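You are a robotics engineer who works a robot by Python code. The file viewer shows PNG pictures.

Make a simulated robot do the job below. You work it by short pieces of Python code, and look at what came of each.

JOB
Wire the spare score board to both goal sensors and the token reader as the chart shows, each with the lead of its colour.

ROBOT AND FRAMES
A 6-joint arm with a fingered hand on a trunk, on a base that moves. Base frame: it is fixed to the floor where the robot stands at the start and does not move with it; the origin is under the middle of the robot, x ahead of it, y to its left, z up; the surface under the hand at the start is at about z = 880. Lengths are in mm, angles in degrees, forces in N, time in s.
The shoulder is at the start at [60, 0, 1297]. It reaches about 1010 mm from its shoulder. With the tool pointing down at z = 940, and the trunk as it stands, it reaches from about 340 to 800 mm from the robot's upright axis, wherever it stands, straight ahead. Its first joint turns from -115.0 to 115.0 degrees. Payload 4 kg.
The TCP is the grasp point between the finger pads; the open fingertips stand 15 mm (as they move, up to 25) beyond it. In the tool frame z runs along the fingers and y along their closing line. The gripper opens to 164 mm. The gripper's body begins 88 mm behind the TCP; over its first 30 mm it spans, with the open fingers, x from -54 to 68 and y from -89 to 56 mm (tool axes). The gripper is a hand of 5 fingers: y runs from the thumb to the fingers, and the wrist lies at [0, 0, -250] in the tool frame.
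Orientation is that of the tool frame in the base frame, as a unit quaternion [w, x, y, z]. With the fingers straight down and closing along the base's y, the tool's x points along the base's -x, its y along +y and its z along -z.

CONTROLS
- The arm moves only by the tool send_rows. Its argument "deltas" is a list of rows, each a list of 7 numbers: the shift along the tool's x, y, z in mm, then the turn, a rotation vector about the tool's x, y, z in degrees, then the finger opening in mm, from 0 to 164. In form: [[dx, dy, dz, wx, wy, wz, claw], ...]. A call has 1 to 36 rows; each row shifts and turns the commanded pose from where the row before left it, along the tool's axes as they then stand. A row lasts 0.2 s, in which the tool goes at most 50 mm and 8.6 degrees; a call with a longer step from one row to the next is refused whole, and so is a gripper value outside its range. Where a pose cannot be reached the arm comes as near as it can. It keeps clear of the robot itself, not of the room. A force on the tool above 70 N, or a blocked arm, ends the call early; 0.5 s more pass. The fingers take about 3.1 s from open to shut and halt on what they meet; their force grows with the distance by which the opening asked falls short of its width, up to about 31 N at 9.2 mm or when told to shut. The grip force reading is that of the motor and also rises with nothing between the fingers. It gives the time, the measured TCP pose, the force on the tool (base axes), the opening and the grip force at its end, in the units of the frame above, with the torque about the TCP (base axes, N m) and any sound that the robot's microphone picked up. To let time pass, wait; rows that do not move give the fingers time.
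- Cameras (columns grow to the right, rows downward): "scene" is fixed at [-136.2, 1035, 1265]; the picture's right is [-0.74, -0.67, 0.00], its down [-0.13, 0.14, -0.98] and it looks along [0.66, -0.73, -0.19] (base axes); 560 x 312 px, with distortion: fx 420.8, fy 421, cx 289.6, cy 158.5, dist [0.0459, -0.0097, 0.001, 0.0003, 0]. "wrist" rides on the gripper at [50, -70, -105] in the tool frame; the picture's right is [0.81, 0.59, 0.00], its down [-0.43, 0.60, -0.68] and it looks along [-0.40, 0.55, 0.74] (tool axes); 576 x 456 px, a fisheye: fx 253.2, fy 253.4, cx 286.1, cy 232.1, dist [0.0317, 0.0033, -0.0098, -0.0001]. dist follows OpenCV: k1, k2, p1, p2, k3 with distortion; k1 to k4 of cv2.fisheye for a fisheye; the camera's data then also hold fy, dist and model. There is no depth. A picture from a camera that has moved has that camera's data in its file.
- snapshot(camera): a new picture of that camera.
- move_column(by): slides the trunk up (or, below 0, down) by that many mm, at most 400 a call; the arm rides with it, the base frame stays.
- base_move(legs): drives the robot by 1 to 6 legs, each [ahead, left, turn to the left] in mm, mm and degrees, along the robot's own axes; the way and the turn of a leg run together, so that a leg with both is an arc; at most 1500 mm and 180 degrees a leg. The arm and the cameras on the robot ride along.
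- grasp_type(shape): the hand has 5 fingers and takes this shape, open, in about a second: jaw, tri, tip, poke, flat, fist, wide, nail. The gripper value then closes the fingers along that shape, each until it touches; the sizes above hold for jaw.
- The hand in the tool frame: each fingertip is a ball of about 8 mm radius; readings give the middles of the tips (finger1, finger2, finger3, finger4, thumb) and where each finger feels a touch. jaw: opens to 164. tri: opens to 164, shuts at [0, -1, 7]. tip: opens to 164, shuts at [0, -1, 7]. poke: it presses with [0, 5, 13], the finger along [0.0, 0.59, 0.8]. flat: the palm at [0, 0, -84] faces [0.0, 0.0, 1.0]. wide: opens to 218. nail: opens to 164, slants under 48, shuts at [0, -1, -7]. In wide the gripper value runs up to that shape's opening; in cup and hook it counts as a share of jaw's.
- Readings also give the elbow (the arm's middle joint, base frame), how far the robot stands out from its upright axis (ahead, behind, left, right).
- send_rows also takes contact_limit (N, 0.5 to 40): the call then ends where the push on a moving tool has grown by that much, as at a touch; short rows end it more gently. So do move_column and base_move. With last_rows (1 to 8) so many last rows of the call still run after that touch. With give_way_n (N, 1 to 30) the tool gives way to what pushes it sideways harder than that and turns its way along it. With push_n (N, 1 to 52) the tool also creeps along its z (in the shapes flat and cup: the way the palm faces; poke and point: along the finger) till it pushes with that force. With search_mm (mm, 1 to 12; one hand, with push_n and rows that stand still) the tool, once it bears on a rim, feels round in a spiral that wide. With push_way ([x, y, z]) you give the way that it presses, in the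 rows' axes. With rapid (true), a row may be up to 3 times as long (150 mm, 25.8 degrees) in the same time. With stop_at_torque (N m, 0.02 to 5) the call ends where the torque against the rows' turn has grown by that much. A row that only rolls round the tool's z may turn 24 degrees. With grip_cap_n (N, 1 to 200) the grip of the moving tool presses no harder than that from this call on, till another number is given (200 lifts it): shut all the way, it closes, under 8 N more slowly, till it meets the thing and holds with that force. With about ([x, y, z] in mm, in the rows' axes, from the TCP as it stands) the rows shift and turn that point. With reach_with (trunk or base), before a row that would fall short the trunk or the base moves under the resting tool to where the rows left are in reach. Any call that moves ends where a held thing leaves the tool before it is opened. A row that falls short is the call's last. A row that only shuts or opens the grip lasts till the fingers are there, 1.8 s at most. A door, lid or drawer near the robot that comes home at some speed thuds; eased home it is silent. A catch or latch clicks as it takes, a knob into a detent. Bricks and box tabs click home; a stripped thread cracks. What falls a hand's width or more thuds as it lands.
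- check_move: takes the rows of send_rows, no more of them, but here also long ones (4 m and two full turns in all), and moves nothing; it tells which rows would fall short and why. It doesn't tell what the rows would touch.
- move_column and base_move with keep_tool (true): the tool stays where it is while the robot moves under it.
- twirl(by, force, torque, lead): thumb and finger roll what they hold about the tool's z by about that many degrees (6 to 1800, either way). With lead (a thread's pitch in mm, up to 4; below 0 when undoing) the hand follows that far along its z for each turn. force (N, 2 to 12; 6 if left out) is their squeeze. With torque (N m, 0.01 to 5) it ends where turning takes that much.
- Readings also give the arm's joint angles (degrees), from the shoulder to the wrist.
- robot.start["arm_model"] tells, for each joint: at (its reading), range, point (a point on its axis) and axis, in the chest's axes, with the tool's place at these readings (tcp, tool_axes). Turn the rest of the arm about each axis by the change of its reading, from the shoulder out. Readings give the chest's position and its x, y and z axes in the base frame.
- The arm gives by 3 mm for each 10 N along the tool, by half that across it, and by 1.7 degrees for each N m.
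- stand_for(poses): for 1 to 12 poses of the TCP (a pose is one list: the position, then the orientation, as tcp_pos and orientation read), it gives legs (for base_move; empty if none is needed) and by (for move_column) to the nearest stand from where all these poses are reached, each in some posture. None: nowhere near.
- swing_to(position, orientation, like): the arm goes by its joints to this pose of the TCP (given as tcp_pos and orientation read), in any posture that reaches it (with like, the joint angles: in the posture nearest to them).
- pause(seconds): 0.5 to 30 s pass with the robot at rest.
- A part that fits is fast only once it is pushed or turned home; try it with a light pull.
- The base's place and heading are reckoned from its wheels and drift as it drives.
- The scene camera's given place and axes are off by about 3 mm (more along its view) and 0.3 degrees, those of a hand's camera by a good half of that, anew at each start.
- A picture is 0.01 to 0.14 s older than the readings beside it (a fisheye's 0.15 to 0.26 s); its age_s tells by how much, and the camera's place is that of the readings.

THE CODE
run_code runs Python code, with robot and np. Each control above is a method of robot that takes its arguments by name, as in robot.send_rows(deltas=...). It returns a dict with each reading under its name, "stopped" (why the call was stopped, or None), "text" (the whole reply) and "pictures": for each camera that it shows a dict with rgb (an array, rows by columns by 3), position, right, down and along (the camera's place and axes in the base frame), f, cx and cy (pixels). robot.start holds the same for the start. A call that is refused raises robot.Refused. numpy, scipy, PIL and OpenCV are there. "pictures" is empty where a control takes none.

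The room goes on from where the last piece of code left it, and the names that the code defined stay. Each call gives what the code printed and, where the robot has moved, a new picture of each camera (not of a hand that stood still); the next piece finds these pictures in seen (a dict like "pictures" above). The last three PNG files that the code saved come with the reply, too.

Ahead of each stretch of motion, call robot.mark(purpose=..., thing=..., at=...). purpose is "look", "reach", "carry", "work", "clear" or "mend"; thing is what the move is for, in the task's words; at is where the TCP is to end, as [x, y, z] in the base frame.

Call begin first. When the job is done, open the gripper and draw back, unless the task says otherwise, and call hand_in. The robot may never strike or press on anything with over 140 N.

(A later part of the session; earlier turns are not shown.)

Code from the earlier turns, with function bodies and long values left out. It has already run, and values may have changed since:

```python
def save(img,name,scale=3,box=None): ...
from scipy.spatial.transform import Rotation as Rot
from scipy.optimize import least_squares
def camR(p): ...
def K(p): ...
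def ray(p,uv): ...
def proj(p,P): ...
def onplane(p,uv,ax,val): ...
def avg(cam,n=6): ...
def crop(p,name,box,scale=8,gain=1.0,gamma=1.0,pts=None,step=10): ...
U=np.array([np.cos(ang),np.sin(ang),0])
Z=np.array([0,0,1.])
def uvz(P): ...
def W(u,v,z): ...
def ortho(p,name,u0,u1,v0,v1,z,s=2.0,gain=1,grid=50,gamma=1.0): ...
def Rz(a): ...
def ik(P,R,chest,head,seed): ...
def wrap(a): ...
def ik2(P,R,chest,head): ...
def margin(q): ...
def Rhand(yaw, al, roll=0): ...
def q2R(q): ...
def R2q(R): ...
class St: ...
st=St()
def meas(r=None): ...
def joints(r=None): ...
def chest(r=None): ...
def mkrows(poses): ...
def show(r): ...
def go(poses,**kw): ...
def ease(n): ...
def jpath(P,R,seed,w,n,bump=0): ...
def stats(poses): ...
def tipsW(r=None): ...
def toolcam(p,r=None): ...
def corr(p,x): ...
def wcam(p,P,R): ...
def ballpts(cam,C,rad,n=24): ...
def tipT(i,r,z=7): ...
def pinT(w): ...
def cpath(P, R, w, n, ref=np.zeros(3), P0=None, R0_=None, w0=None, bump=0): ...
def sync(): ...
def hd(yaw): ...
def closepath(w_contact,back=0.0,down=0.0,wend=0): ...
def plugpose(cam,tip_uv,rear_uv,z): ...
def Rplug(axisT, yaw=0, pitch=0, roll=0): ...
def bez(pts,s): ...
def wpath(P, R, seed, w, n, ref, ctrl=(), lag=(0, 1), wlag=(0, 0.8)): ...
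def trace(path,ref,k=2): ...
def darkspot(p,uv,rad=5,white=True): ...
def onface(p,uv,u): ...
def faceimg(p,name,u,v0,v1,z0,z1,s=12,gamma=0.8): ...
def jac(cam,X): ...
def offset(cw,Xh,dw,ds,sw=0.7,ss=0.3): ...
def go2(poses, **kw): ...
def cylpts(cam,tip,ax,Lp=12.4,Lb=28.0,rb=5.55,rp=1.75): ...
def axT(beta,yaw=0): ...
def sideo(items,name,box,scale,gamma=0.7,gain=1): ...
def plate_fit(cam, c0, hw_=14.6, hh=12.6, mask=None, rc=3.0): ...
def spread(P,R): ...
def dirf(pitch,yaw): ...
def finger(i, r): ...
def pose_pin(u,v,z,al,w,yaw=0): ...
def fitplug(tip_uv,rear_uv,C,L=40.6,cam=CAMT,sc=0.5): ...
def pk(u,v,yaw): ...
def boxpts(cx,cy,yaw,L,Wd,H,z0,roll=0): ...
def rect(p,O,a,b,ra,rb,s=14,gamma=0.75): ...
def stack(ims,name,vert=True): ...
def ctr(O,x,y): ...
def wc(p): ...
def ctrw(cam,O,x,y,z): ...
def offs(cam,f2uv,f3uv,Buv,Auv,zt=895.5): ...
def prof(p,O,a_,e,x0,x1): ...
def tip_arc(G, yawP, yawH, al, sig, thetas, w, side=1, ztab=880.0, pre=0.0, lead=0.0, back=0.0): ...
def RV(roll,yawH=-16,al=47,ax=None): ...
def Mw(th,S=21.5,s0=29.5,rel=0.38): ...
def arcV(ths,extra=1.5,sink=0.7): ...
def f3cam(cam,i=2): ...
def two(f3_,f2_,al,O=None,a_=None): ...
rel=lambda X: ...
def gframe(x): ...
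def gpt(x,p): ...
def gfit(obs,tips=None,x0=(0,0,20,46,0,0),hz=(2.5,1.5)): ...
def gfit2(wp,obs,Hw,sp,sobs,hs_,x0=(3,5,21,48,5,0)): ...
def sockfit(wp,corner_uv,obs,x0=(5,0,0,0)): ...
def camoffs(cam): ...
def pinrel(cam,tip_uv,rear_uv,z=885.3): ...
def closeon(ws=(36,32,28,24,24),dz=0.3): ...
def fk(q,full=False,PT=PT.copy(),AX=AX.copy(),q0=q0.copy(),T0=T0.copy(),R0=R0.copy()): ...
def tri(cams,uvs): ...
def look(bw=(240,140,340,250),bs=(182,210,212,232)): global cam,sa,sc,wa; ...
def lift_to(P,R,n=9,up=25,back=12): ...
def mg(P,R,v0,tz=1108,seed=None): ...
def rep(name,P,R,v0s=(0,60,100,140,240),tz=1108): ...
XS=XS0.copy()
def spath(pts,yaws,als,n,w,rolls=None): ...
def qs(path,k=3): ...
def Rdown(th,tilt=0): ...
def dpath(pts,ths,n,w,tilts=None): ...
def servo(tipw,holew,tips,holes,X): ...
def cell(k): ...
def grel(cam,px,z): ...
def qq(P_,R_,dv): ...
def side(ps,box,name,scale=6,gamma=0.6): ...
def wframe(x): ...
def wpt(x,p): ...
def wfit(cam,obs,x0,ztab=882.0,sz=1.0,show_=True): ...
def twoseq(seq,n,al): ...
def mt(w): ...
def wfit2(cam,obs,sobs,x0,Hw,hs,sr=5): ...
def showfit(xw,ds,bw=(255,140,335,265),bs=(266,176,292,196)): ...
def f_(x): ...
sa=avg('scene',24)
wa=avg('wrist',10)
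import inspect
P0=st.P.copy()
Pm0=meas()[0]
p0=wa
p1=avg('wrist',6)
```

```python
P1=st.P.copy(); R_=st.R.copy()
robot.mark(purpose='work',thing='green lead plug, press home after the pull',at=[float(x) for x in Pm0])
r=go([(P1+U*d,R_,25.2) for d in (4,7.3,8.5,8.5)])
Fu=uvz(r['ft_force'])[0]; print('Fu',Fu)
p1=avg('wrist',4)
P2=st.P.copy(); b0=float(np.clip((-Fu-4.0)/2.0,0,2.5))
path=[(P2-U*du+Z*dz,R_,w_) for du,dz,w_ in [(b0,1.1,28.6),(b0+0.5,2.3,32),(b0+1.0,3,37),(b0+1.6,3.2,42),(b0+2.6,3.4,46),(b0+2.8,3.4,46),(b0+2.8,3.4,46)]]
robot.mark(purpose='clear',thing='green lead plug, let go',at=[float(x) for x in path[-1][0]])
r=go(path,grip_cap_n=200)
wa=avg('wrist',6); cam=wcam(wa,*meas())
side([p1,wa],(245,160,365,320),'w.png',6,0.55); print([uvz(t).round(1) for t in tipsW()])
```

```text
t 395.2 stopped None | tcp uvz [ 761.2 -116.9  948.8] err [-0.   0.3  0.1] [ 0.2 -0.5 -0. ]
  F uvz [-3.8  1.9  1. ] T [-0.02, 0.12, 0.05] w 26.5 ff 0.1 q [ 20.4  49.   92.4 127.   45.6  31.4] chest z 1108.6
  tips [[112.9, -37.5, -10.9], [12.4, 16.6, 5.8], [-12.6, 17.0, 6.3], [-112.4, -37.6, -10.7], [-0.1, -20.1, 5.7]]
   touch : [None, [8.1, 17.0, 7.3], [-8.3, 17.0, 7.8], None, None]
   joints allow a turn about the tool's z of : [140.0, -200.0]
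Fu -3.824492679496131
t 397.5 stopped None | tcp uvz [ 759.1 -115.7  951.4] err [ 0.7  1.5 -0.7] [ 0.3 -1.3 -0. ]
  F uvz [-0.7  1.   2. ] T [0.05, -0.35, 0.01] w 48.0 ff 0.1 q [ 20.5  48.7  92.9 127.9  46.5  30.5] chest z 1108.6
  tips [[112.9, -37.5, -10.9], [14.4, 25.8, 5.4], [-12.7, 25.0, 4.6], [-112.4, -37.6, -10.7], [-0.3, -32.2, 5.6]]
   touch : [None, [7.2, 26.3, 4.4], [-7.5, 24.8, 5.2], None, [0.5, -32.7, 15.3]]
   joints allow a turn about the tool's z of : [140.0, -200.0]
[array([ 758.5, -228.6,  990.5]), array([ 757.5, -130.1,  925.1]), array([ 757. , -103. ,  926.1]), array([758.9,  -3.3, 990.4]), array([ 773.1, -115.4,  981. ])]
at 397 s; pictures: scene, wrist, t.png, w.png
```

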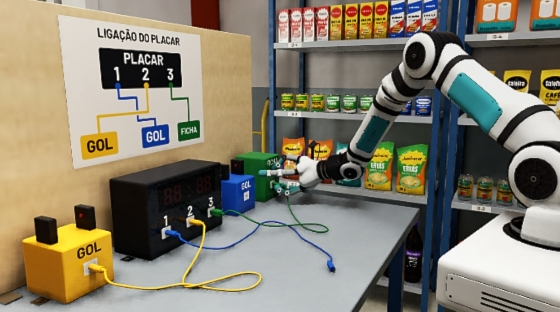

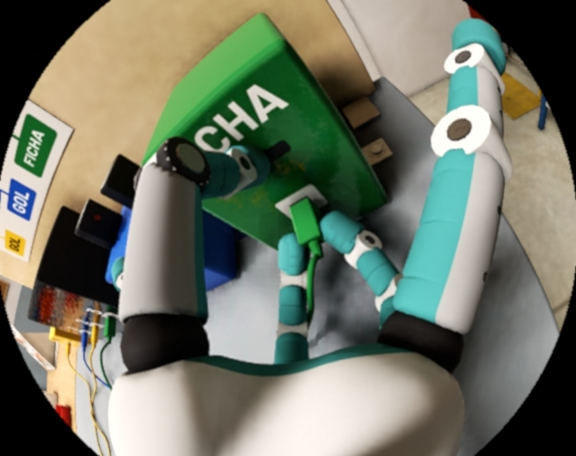

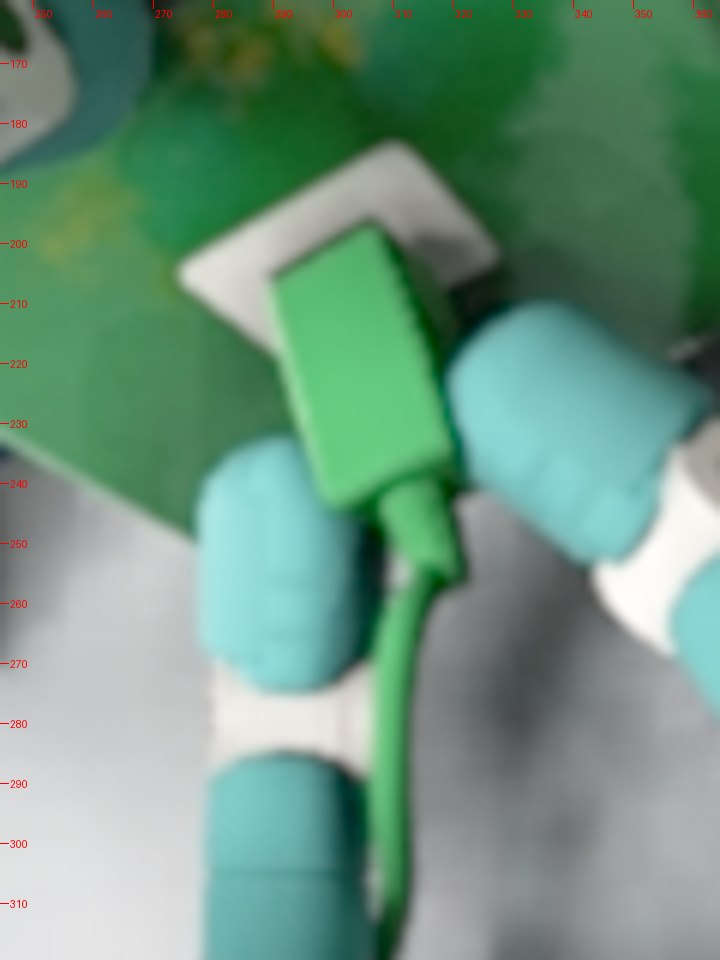

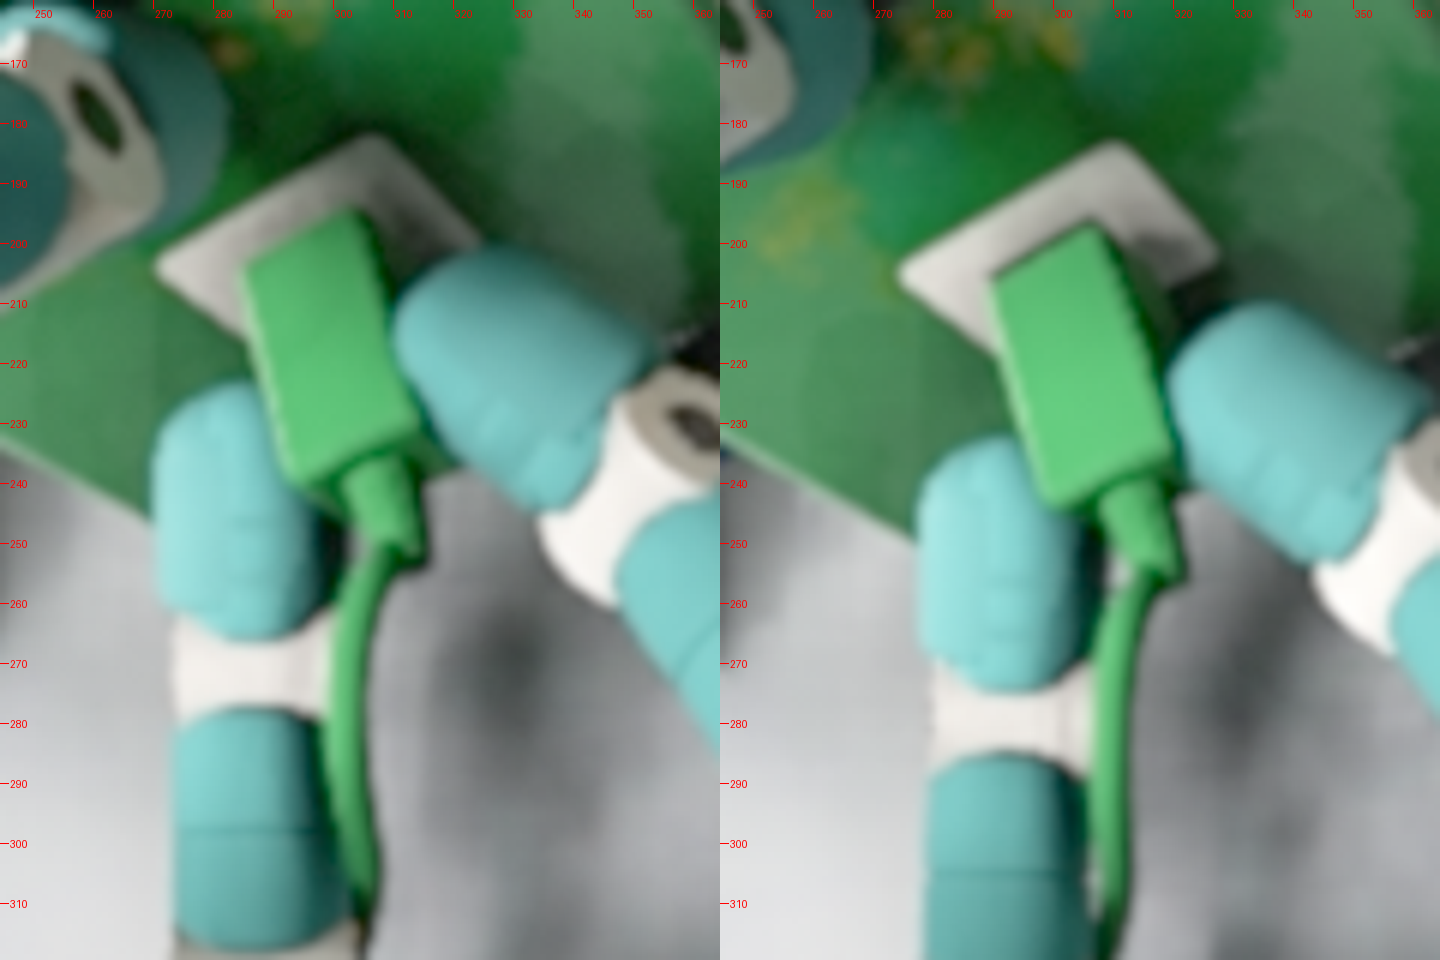

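```python
print(np.degrees(np.arcsin(-st.R[2,2])))
G=st.P+st.R@pinT(46); R0_=st.R.copy(); R1=Rhand(0,9); rv=Rot.from_matrix(R1@R0_.T).as_rotvec(); path=[]
for s_,du,dz,w_ in [(0.3,0.4,0.2,46),(0.65,0.8,0.3,46),(0.9,1.0,0.3,52),(1,1.2,0,58),(1,1.2,-0.5,64),(1,1.2,-0.5,64),(1,1.2,-0.5,64)]:
    R_=Rot.from_rotvec(rv*s_).as_matrix()@R0_; path.append((G+U*du+Z*dz-R_@pinT(w_),R_,w_))
stats(path); qs(path,2)
print([uvz(p+r_@np.array([0,-(w_/2+8),6])).round(1) for p,r_,w_ in path])
robot.mark(purpose='clear',thing='green lead plug, let go',at=[float(x) for x in path[-1][0]])
p1=wa
r=go(path)
wa=avg('wrist',6); cam=wcam(wa,*meas())
side([p1,wa],(255,170,375,330),'w.png',6,0.55); print([uvz(t).round(1) for t in tipsW()])
```

```text
16.663996555996654
n 7 max step 2.3 2.7
[ 21.  50.  93. 131.  51.  28.] 30 0.0
[ 21.  51.  93. 133.  54.  26.] 27 0.0
[ 21.  51.  93. 132.  54.  26.] 27 0.0
[ 21.  51.  93. 132.  54.  26.] 27 0.0
least 27
[array([ 771.3, -117.2,  980.8]), array([ 769.1, -117.2,  981.5]), array([ 768.4, -117.2,  987.2]), array([ 768.6, -117.2,  992.3]), array([ 769.5, -117.2,  997.2]), array([ 769.5, -117.2,  997.2]), array([ 769.5, -117.2,  997.2])]
t 399.4 stopped None | tcp uvz [ 758.4 -114.9  957.8] err [ 1.1  2.2 -0.8] [ 0.2 -0.6 -0.1]
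  F uvz [-0.2 -0.4  0.7] T [0.02, -0.01, -0.01] w 63.8 ff 0.0 q [ 20.9  50.9  93.3 133.4  54.5  25.4] chest z 1108.0
  tips [[112.9, -37.5, -10.9], [23.4, 32.9, 7.2], [-23.7, 33.7, 7.2], [-112.4, -37.6, -10.7], [0.2, -39.9, 6.4]]
   mean force : [-0.19, -0.22, 0.35]
   joints allow a turn about the tool's z of : [140.0, -190.0]
[array([ 752.9, -227.8,  996.5]), array([ 760.7, -138.4,  924.2]), array([760.7, -91.3, 923.4]), array([753.5,  -2.5, 996.5]), array([ 770.5, -115.2,  996.4])]
at 399 s; pictures: scene, wrist, t.png, w.png
```

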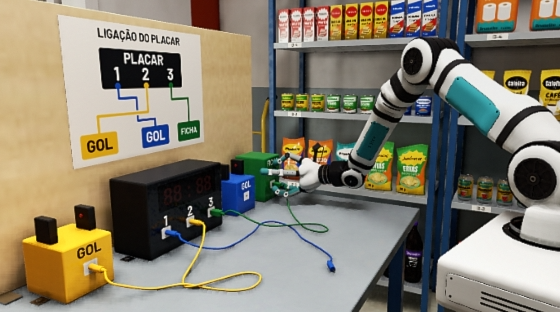

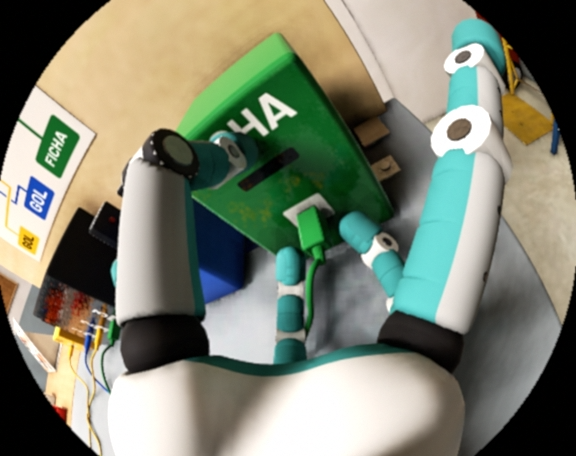

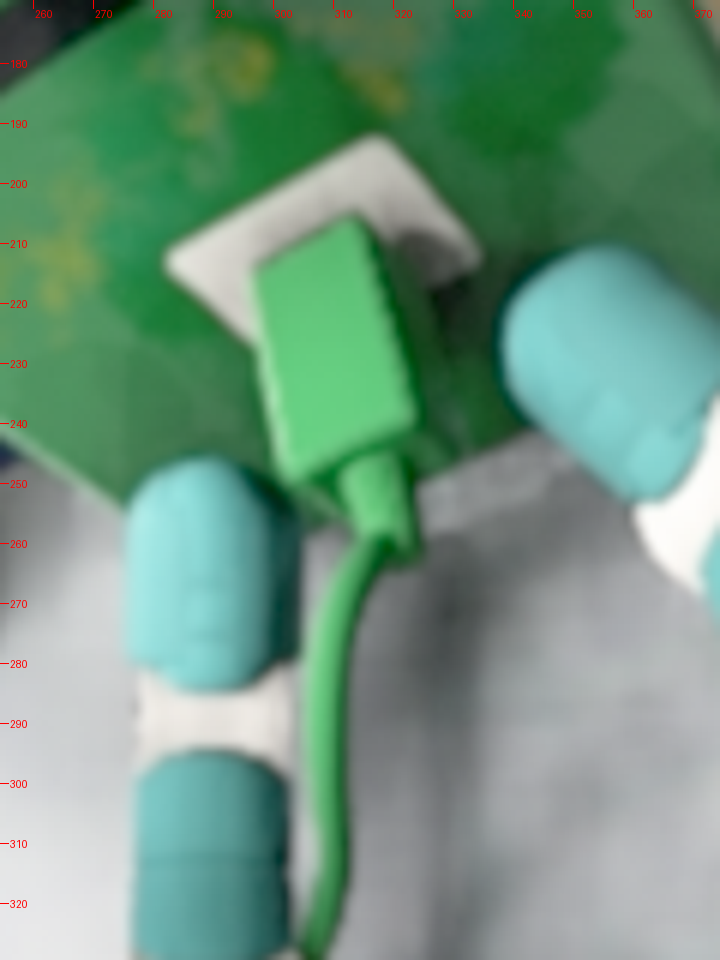

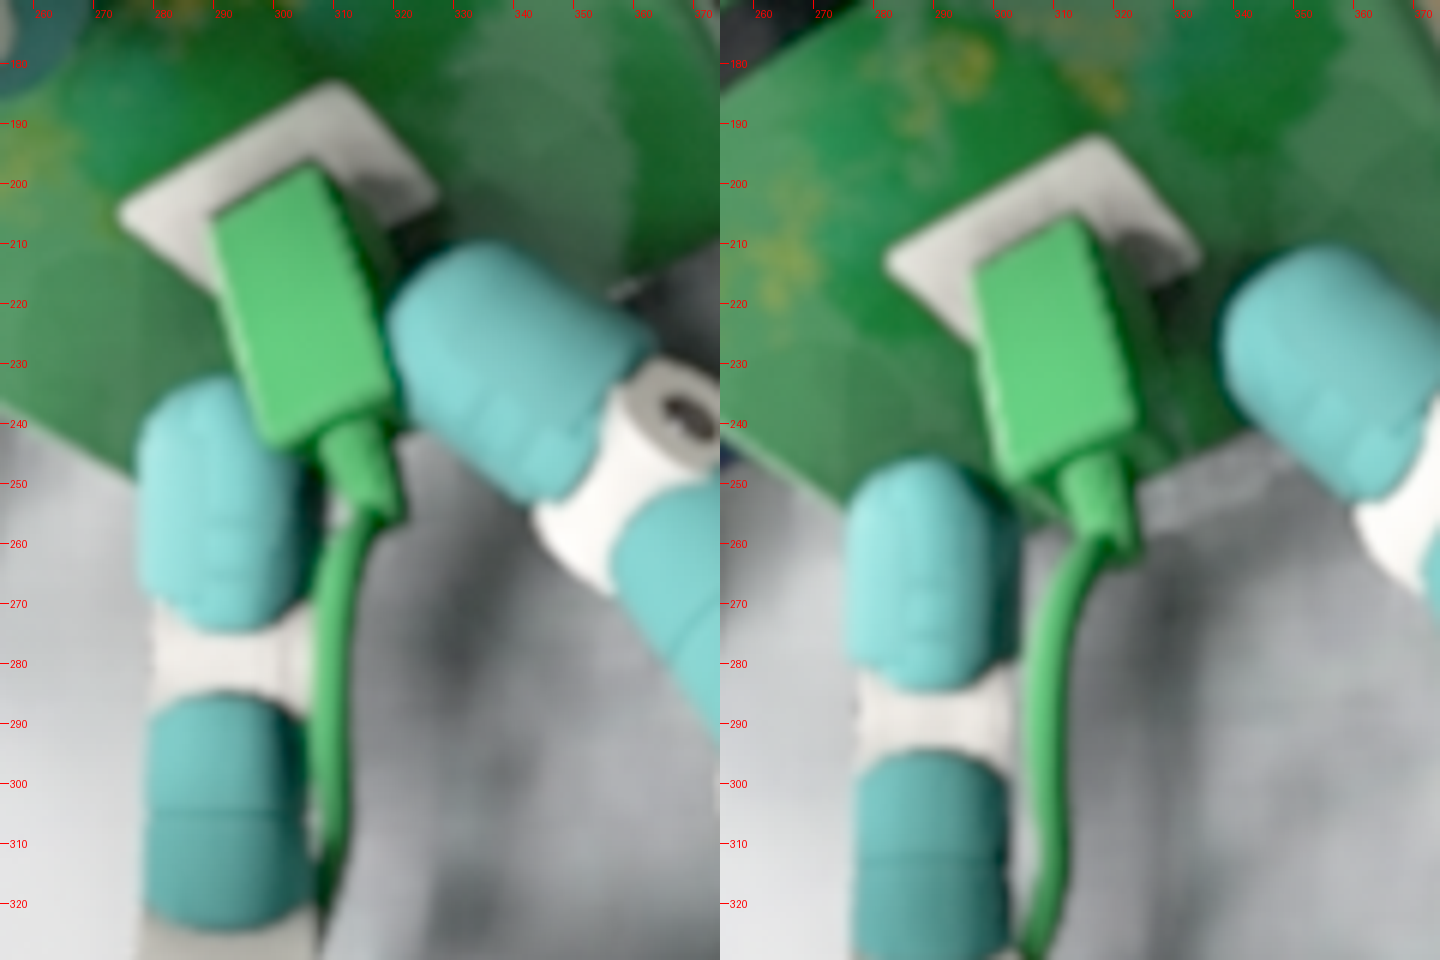

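```python
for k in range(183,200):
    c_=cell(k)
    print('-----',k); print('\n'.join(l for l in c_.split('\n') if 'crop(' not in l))
sa=avg('scene',16); sc=corr(sa,XS)
ortho(sc,'o.png',380,800,-140,400,883,s=2.2,gamma=0.9); crop(sa,'s.png',(318,252,346,280),scale=30,gamma=0.8,step=2)
```

```text
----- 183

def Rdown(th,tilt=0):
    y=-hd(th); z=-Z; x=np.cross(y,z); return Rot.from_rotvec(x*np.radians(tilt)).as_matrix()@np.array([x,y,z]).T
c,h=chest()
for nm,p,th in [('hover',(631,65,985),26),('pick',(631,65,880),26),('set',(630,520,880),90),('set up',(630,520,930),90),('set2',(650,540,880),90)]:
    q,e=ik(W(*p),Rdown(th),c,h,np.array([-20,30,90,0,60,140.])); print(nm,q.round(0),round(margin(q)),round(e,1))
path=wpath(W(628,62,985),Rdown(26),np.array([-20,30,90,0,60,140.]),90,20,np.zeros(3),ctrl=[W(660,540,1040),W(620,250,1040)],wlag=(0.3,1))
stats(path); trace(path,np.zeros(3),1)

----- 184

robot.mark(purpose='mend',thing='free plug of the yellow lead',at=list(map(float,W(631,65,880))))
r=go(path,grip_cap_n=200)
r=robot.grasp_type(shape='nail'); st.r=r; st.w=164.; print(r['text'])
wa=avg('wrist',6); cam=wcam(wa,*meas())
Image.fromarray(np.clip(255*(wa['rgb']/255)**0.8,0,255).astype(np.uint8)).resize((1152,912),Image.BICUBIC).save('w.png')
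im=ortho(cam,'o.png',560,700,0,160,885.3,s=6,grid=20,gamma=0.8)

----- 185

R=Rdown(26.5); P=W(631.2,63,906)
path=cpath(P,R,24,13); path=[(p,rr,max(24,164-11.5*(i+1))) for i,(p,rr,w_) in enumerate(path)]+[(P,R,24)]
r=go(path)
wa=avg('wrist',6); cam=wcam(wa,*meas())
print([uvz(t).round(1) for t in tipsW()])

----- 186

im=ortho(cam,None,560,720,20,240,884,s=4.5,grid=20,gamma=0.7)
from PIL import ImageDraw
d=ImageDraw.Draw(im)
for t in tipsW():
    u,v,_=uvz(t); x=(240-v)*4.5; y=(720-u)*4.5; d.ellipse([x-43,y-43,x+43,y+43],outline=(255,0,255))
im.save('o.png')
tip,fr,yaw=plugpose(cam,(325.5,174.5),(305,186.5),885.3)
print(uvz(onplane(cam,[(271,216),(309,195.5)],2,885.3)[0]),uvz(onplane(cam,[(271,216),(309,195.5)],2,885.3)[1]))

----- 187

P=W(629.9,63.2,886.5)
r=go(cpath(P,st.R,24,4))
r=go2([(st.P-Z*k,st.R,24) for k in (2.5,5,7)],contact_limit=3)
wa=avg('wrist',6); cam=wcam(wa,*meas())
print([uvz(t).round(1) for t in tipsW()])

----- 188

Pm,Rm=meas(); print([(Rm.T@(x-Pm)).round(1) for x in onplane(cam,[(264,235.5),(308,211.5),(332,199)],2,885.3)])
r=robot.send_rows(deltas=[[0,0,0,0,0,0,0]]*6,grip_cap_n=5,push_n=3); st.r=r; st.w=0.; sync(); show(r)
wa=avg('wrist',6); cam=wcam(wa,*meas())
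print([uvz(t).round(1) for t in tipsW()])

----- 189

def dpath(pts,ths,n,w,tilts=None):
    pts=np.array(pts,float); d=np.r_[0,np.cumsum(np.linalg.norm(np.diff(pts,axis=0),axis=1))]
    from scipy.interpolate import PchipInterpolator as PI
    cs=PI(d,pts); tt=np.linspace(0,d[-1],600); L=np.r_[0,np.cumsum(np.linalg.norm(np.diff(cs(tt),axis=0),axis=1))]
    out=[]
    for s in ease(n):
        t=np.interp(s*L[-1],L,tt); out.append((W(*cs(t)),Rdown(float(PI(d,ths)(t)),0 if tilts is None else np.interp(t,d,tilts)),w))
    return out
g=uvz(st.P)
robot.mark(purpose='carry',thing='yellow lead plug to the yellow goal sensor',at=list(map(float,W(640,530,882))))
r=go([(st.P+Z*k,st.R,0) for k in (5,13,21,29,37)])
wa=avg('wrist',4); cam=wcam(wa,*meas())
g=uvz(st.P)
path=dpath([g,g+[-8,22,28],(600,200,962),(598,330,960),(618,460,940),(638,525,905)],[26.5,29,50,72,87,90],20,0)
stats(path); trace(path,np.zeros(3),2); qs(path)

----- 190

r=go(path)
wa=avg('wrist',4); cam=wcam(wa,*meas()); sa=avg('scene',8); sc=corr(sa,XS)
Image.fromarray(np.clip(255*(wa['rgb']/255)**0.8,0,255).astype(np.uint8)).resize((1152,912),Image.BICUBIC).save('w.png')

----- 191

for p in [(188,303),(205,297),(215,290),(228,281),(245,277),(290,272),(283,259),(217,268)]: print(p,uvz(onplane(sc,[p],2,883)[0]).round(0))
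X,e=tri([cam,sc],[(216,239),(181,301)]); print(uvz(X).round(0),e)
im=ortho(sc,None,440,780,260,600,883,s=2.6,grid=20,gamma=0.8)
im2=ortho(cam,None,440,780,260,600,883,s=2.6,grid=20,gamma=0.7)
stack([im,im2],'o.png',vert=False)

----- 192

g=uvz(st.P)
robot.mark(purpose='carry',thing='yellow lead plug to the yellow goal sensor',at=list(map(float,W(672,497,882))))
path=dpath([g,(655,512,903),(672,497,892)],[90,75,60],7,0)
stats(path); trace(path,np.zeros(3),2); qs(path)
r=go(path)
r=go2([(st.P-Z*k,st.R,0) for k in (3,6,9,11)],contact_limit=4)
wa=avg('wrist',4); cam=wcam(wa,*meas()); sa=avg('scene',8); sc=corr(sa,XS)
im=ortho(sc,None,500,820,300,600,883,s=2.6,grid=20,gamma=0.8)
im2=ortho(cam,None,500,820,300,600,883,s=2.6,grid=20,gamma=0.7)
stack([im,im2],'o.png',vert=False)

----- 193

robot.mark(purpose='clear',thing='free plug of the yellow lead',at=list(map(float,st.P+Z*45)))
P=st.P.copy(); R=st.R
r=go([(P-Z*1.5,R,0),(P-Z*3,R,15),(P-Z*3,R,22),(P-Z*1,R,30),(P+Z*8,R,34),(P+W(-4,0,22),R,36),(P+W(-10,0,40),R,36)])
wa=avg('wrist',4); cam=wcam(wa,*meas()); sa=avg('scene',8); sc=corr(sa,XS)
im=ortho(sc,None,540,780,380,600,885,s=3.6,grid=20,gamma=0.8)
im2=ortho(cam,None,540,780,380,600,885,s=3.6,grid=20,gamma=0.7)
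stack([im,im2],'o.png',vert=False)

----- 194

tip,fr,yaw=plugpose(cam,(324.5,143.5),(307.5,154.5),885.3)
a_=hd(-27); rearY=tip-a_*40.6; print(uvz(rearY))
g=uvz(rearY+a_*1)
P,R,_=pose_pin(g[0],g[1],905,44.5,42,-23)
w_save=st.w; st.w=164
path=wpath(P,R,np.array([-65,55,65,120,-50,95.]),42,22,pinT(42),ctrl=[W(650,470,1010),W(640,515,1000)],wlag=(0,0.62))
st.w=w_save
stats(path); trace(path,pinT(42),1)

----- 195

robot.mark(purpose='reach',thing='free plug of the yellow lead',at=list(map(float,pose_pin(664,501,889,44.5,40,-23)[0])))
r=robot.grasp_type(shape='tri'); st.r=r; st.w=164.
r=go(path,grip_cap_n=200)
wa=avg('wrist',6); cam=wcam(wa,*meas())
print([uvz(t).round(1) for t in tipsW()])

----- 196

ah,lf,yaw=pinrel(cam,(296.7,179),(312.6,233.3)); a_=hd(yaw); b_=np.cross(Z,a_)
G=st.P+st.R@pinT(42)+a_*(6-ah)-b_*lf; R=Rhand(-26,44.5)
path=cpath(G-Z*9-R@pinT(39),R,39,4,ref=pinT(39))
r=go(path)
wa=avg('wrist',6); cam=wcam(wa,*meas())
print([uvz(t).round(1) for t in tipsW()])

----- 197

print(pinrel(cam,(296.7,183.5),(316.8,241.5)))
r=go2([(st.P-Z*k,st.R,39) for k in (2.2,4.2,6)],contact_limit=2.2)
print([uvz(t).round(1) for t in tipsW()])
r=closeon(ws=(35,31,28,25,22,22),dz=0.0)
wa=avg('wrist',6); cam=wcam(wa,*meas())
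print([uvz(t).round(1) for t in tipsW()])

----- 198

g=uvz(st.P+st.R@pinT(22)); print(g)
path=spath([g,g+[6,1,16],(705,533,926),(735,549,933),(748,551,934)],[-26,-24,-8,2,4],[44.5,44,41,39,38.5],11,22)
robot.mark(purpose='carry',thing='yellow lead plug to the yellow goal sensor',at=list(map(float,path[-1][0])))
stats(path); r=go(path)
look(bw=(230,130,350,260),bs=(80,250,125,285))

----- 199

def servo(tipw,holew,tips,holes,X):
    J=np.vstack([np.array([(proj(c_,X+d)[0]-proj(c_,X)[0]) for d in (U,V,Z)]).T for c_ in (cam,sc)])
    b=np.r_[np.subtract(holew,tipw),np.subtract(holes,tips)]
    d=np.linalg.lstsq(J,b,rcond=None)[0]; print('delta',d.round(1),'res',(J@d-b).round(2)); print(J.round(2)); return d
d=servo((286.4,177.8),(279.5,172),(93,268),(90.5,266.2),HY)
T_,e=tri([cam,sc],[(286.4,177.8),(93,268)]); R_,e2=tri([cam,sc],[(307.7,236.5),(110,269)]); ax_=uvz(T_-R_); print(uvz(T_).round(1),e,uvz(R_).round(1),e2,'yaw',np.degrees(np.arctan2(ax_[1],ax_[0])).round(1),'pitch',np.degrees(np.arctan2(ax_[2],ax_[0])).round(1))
at 399 s; pictures: o.png, s.png
```

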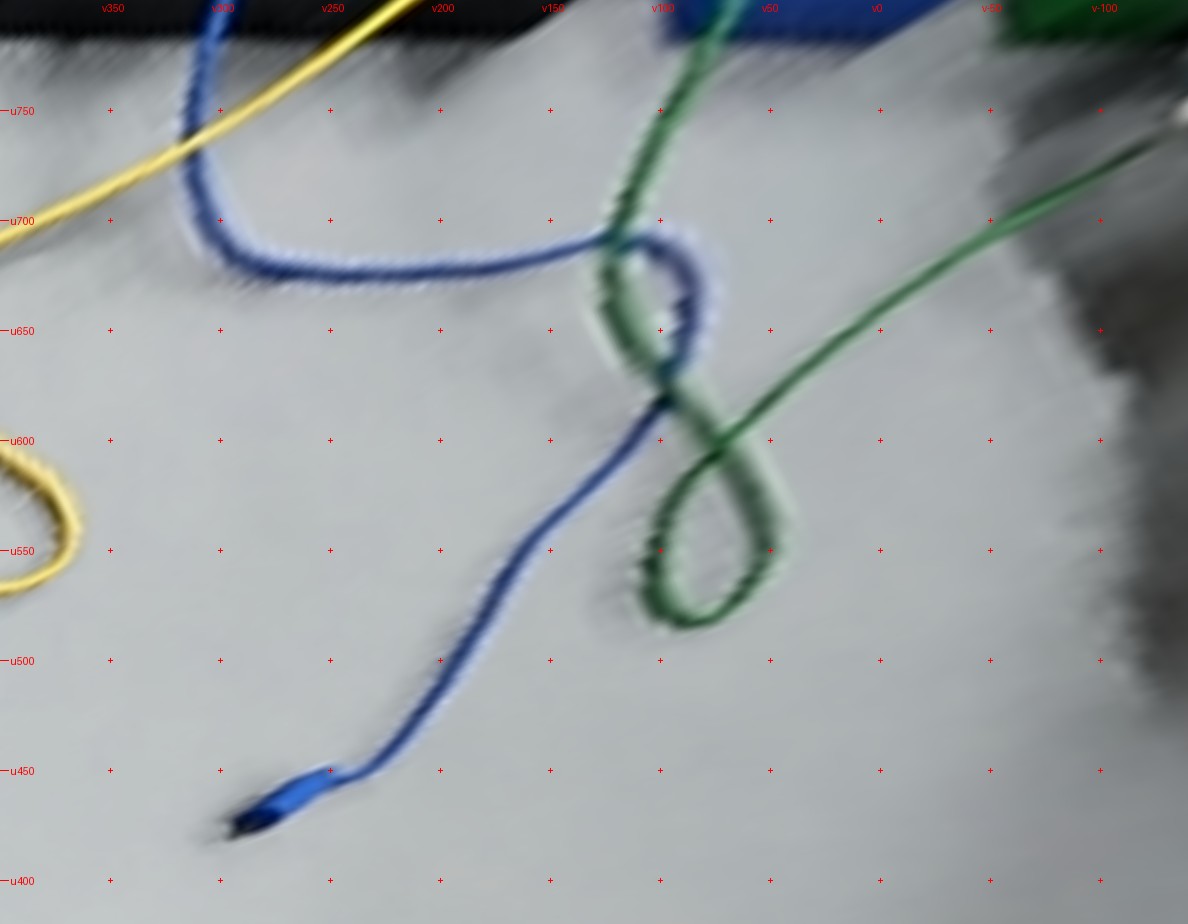

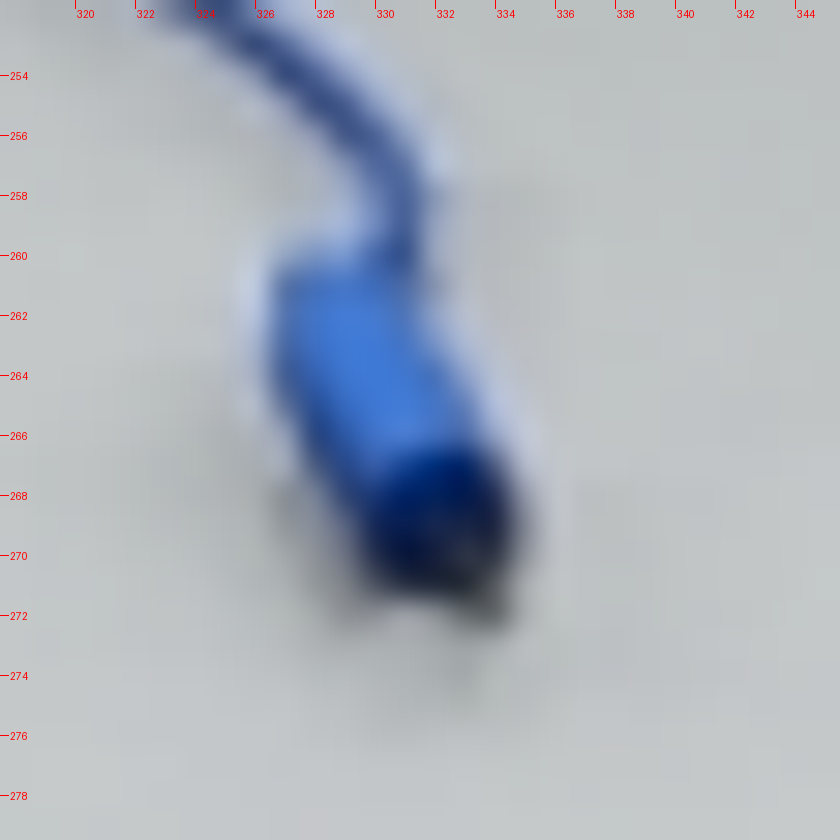

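```python
X=onplane(sc,[(328.7,262.5),(332.2,269),(333.8,271.8)],2,885.5); print([uvz(x).round(1) for x in X])
d_=uvz(X[2]-X[0]); print('yaw',np.degrees(np.arctan2(d_[1],d_[0])))
CB=uvz((X[0]+X[1])/2); print(CB)
a=st.P.copy(); Pe=W(CB[0],CB[1]-2,985)
path=wpath(Pe,Rdown(209),np.array([-23,13,131,0,36,-18.]),120,32,np.zeros(3),ctrl=[a-U*130+Z*30,W(560,-40,1060),W(450,200,1070)],lag=(0.08,1),wlag=(0.25,0.8))
stats(path); trace(path,np.array([0,33,7.]),2); qs(path,4)
```

```text
[array([442.5, 263.8, 885.5]), array([425.4, 288.6, 885.5]), array([418.2, 298.7, 885.5])]
yaw 124.76828943067609
[433.91897109 276.16568711 885.5       ]
q [ 21.  51.  93. 133.  54.  26.] -> [-24.   1. 129.  -0.  51. -21.] margin 18 0.0
least margin 14
n 32 max step 27.2 12.7
[ 753. -117.  926.] dip 9.0 yaw -0.0 roll -0.0 f1 [ 747. -230.  998.] f4 [747.  -4. 998.] 64
[ 737. -116.  930.] dip 10.0 yaw -1.0 roll -1.0 f1 [ 730. -230. 1001.] f4 [ 734.   -4. 1004.] 64
[ 712. -112.  938.] dip 11.0 yaw -1.0 roll -1.0 f1 [ 706. -226. 1009.] f4 [ 710.   -0. 1011.] 64
[ 678. -106.  950.] dip 14.0 yaw 2.0 roll 5.0 f1 [ 683. -213. 1031.] f4 [ 672.   13. 1013.] 64
[643. -92. 965.] dip 18.0 yaw 6.0 roll 13.0 f1 [ 665. -185. 1060.] f4 [ 624.   33. 1011.] 64
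[611. -73. 981.] dip 22.0 yaw 13.0 roll 22.0 f1 [ 652. -140. 1090.] f4 [ 573.   54. 1004.] 72
[584. -45. 998.] dip 28.0 yaw 20.0 roll 32.0 f1 [ 640.  -76. 1115.] f4 [518.  72. 995.] 81
[ 560.  -11. 1013.] dip 36.0 yaw 27.0 roll 39.0 f1 [ 623.    5. 1130.] f4 [466.  82. 987.] 89
[ 540.   33. 1026.] dip 45.0 yaw 35.0 roll 40.0 f1 [ 595.   97. 1131.] f4 [423.  83. 984.] 98
[ 524.   85. 1033.] dip 56.0 yaw 43.0 roll 34.0 f1 [ 551.  187. 1116.] f4 [397.  80. 989.] 106
[ 508.  142. 1033.] dip 66.0 yaw 50.0 roll 24.0 f1 [ 493.  263. 1090.] f4 [393.  82. 998.] 115
[ 491.  200. 1024.] dip 75.0 yaw 55.0 roll 13.0 f1 [ 432.  315. 1059.] f4 [ 408.   96. 1007.] 120
[ 477.  246. 1008.] dip 82.0 yaw 58.0 roll 6.0 f1 [ 386.  341. 1031.] f4 [ 429.  120. 1008.] 120
[468. 273. 993.] dip 87.0 yaw 58.0 roll 2.0 f1 [ 361.  351. 1011.] f4 [ 445.  141. 1004.] 120
[464. 286. 982.] dip 89.0 yaw 57.0 roll 0.0 f1 [ 350.  354. 1000.] f4 [454. 153. 998.] 120
[463. 290. 978.] dip 90.0 yaw 0.0 roll 0.0 f1 [347. 355. 996.] f4 [457. 157. 996.] 120
[ 22.  47.  98. 133.  54.  26.] 27 0.0
[ 25.  38. 108. 125.  54.  23.] 27 0.0
[ 29.  27. 116. 102.  53.  15.] 28 0.0
[ 27.  14. 121.  74.  52.   5.] 26 0.0
[ 16.   2. 125.  44.  52.  -6.] 20 0.0
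[ -5.  -4. 128.  18.  51. -15.] 14 0.0
[-20.  -2. 129.   3.  51. -20.] 16 0.0
[-24.   1. 129.  -0.  51. -21.] 18 0.0
least 14
at 399 s; pictures: none, as the robot has not moved
```

```python
a=st.P.copy(); R0_=st.R.copy()
c,h=chest(); qa=joints(); qb=np.array([-23,13,131,0,36,-26.])
qw=qa[3:]+(qb[3:]-qa[3:])*0.13; Xe=W(640,-92,1008)
qm=np.r_[least_squares(lambda x: fk(np.r_[x,qw])[0]-Rz(-h)@(Xe-c),qa[:3],method='lm').x,qw]; Rm_=Rz(h)@fk(qm)[1]
path=wpath(Xe,Rm_,qm,100,10,np.zeros(3),ctrl=[a-U*60+Z*14],lag=(0.2,1),wlag=(0.35,1))
stats(path); trace(path,np.array([0,33,7.]),1)
sv=(st.P,st.R,st.w,st.r); 
st.P,st.R,st.w=Xe,Rm_,164.
Ph=W(CB[0]+1,CB[1]-1.5,906)
path2=wpath(Ph,Rdown(212),qb,24,36,np.zeros(3),ctrl=[W(540,10,1060),W(450,220,1040),Ph+Z*75],wlag=(0.1,0.8))
stats(path2); trace(path2,np.zeros(3),3)
st.P,st.R,st.w,st.r=sv
```

```text
q [ 21.  51.  93. 133.  54.  26.] -> [ 28.  31. 114. 116.  52.  19.] margin 29 0.0
least margin 27
n 10 max step 17.9 3.9
[ 756. -117.  926.] dip 9.0 yaw -0.0 roll -0.0 f1 [ 749. -230.  997.] f4 [749.  -4. 998.] 64
[ 746. -117.  928.] dip 10.0 yaw -0.0 roll -1.0 f1 [ 739. -230.  999.] f4 [ 741.   -4. 1001.] 64
[ 730. -115.  933.] dip 10.0 yaw -1.0 roll -1.0 f1 [ 723. -229. 1003.] f4 [ 727.   -3. 1006.] 64
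[ 714. -114.  938.] dip 12.0 yaw -0.0 roll 1.0 f1 [ 710. -226. 1012.] f4 [ 710.    0. 1008.] 65
[ 697. -113.  944.] dip 13.0 yaw 1.0 roll 4.0 f1 [ 699. -221. 1024.] f4 [ 692.    4. 1009.] 72
[ 681. -111.  951.] dip 14.0 yaw 2.0 roll 7.0 f1 [ 688. -215. 1037.] f4 [ 673.   10. 1010.] 80
[ 665. -108.  959.] dip 16.0 yaw 3.0 roll 10.0 f1 [ 677. -207. 1050.] f4 [ 654.   15. 1011.] 87
[ 650. -104.  968.] dip 17.0 yaw 4.0 roll 12.0 f1 [ 666. -199. 1062.] f4 [ 637.   21. 1014.] 94
[ 641. -101.  973.] dip 17.0 yaw 4.0 roll 13.0 f1 [ 659. -194. 1069.] f4 [ 627.   24. 1018.] 99
[ 638. -100.  975.] dip 18.0 yaw 4.0 roll 13.0 f1 [ 656. -192. 1072.] f4 [ 623.   26. 1019.] 100
q [ 28.  31. 114. 116.  52.  19.] -> [-24.  10. 132.  -0.  38. -24.] margin 15 0.0
least margin 10
n 36 max step 24.3 8.1
[ 633.  -84. 1012.] dip 19.0 yaw 5.0 roll 15.0 f1 [ 652. -181. 1078.] f4 [ 613.   33. 1019.] 164
[ 611.  -59. 1021.] dip 21.0 yaw 9.0 roll 20.0 f1 [ 642. -146. 1096.] f4 [ 580.   57. 1017.] 164
[ 576.  -11. 1031.] dip 27.0 yaw 14.0 roll 28.0 f1 [ 625.  -77. 1118.] f4 [ 525.   95. 1010.] 151
[ 538.   51. 1035.] dip 34.0 yaw 22.0 roll 36.0 f1 [ 605.   19. 1130.] f4 [462. 135. 996.] 128
[ 506.  111. 1031.] dip 41.0 yaw 30.0 roll 40.0 f1 [ 579.  121. 1125.] f4 [409. 159. 980.] 106
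[ 480.  165. 1020.] dip 49.0 yaw 39.0 roll 38.0 f1 [ 543.  219. 1106.] f4 [373. 167. 965.] 84
[ 460.  210. 1003.] dip 58.0 yaw 49.0 roll 32.0 f1 [ 498.  299. 1073.] f4 [361. 163. 953.] 62
[446. 243. 980.] dip 67.0 yaw 58.0 roll 22.0 f1 [ 447.  351. 1030.] f4 [373. 155. 945.] 40
[438. 264. 953.] dip 77.0 yaw 67.0 roll 12.0 f1 [398. 372. 984.] f4 [403. 151. 936.] 24
[436. 273. 928.] dip 84.0 yaw 73.0 roll 5.0 f1 [364. 367. 946.] f4 [436. 153. 927.] 24
[435. 275. 912.] dip 89.0 yaw 76.0 roll 1.0 f1 [348. 356. 924.] f4 [457. 157. 920.] 24
[435. 275. 906.] dip 90.0 yaw 0.0 roll 0.0 f1 [344. 351. 917.] f4 [464. 159. 917.] 24
at 399 s; pictures: none, as the robot has not moved
```

```python
robot.mark(purpose='clear',thing='green lead',at=[float(x) for x in Xe])
r=go(path); assert not r['stopped'] and 'heard' not in r
robot.mark(purpose='reach',thing='free plug of the blue lead',at=[float(x) for x in W(CB[0],CB[1],881)])
r=robot.grasp_type(shape='nail'); st.r=r; st.w=164.; show(r)
wa=avg('wrist',6); cam=wcam(wa,*meas()); sa=avg('scene',12); sc=corr(sa,XS)
crop(wa,'w.png',(200,100,400,300),scale=5,gamma=0.7,step=20)
print(robot.check_move(deltas=mkrows(path2))['text'])
```

```text
t 401.9 stopped None | tcp uvz [ 641.1  -89.4 1004.8] err [ 1.1  2.6 -3.2] [ 0.2 -0.4 -0. ]
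  F uvz [-0.8  0.2 -0.5] T [-0.01, -0.02, 0.01] w 98.3 ff 0.0 q [ 27.9  31.2 114.1 116.9  52.7  17.9] chest z 1108.3
  tips [[112.9, -37.5, -10.9], [33.7, 45.9, 7.0], [-33.4, 45.3, 7.3], [-112.4, -37.6, -10.7], [-0.6, -57.5, 7.0]]
   joints allow a turn about the tool's z of : [150.0, -190.0]
t 402.8 stopped None | tcp uvz [ 641.3  -89.6 1004.6] err [ 1.3  2.4 -3.4] [ 0.2 -0.4 -0. ]
  F uvz [0.7 0.2 0.3] T [0.0, -0.01, 0.01] w 161.2 ff 0.1 q [ 27.9  31.3 114.  116.8  52.7  17.9] chest z 1108.3
  tips [[112.9, -37.5, -10.9], [52.4, 72.9, 6.7], [-53.3, 72.8, 7.2], [-112.4, -37.6, -10.7], [0.4, -89.2, 7.0]]
every row is in reach
fingertips at the last pose, as now bent (base frame): [[238.0, 432.0, 911.0], [356.0, 473.0, 894.0], [434.0, 402.0, 895.0], [404.0, 281.0, 911.0], [286.0, 318.0, 893.0]]
at 403 s; pictures: scene, wrist, w.png
```

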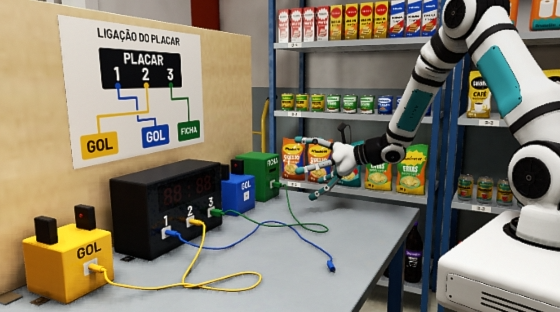

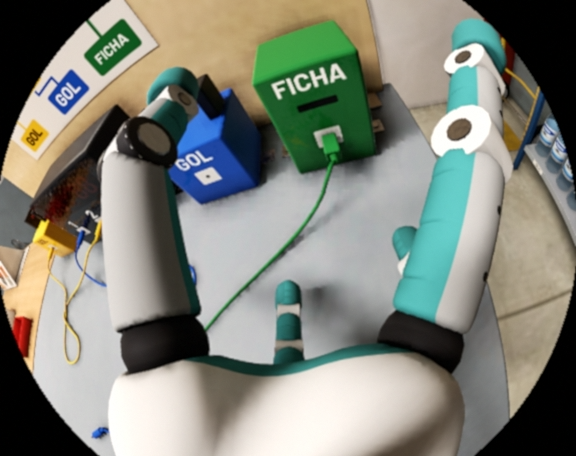

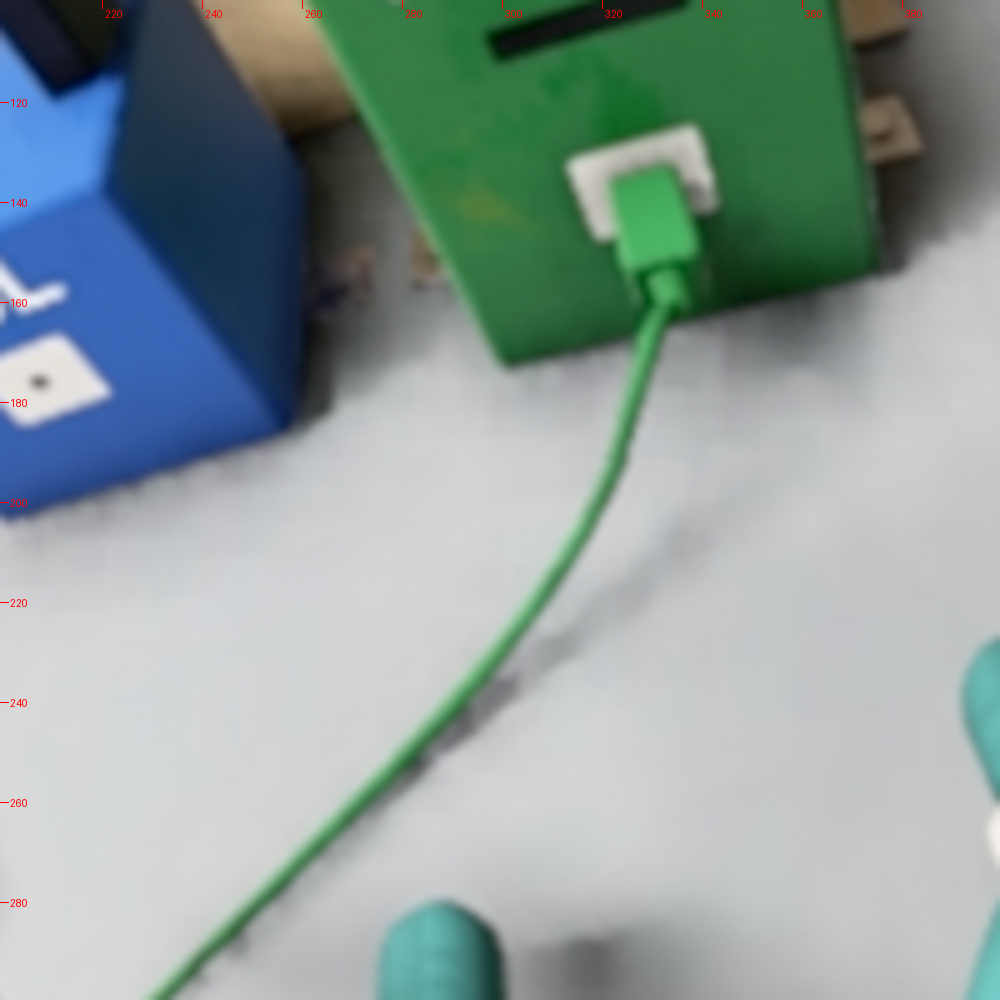

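```python
HB,e=tri([cam,sc],[(207.5,176),(246.1,195.1)]); print('sB',uvz(HB).round(1),e)
robot.mark(purpose='reach',thing='free plug of the blue lead',at=[float(x) for x in W(CB[0],CB[1],881)])
r=go(path2)
wa=avg('wrist',6); cam=wcam(wa,*meas())
crop(wa,'w.png',(230,130,380,270),scale=7,gamma=0.7,step=10)
print([uvz(t).round(1) for t in tipsW()])
im=ortho(cam,None,380,490,220,330,885.3,s=8,grid=20,gamma=0.7)
from PIL import ImageDraw
d=ImageDraw.Draw(im)
for t in tipsW():
    u,v,_=uvz(t); x=(330-v)*8; y=(490-u)*8; d.ellipse([x-64,y-64,x+64,y+64],outline=(255,0,255))
im.save('o.png')
```

```text
sB [784.8  40.  929.2] [array([0.4, 0.8]), array([-0.2, -0.3])]
t 410.9 stopped None | tcp uvz [438.5 275.8 900.9] err [ 3.5  1.2 -5.1] [ 0.2 -0.8 -0.1]
  F uvz [-0.4  0.8 -0.6] T [0.03, 0.01, -0.02] w 24.2 ff 0.0 q [-23.6  10.3 132.   -0.1  36.7 -24.3] chest z 1108.1
  tips [[112.9, -37.5, -10.9], [12.4, 16.3, -8.7], [-11.6, 16.0, -7.3], [-111.5, -36.1, -10.2], [0.6, -19.2, -7.6]]
   joints allow a turn about the tool's z of : [190.0, -150.0]
[array([346.8, 351.8, 910.4]), array([445.6, 295. , 909.7]), array([458.1, 274.4, 908.5]), array([466.6, 162.1, 911.6]), array([421.7, 266.2, 908.3])]
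at 411 s; pictures: scene, wrist, w.png, o.png
```

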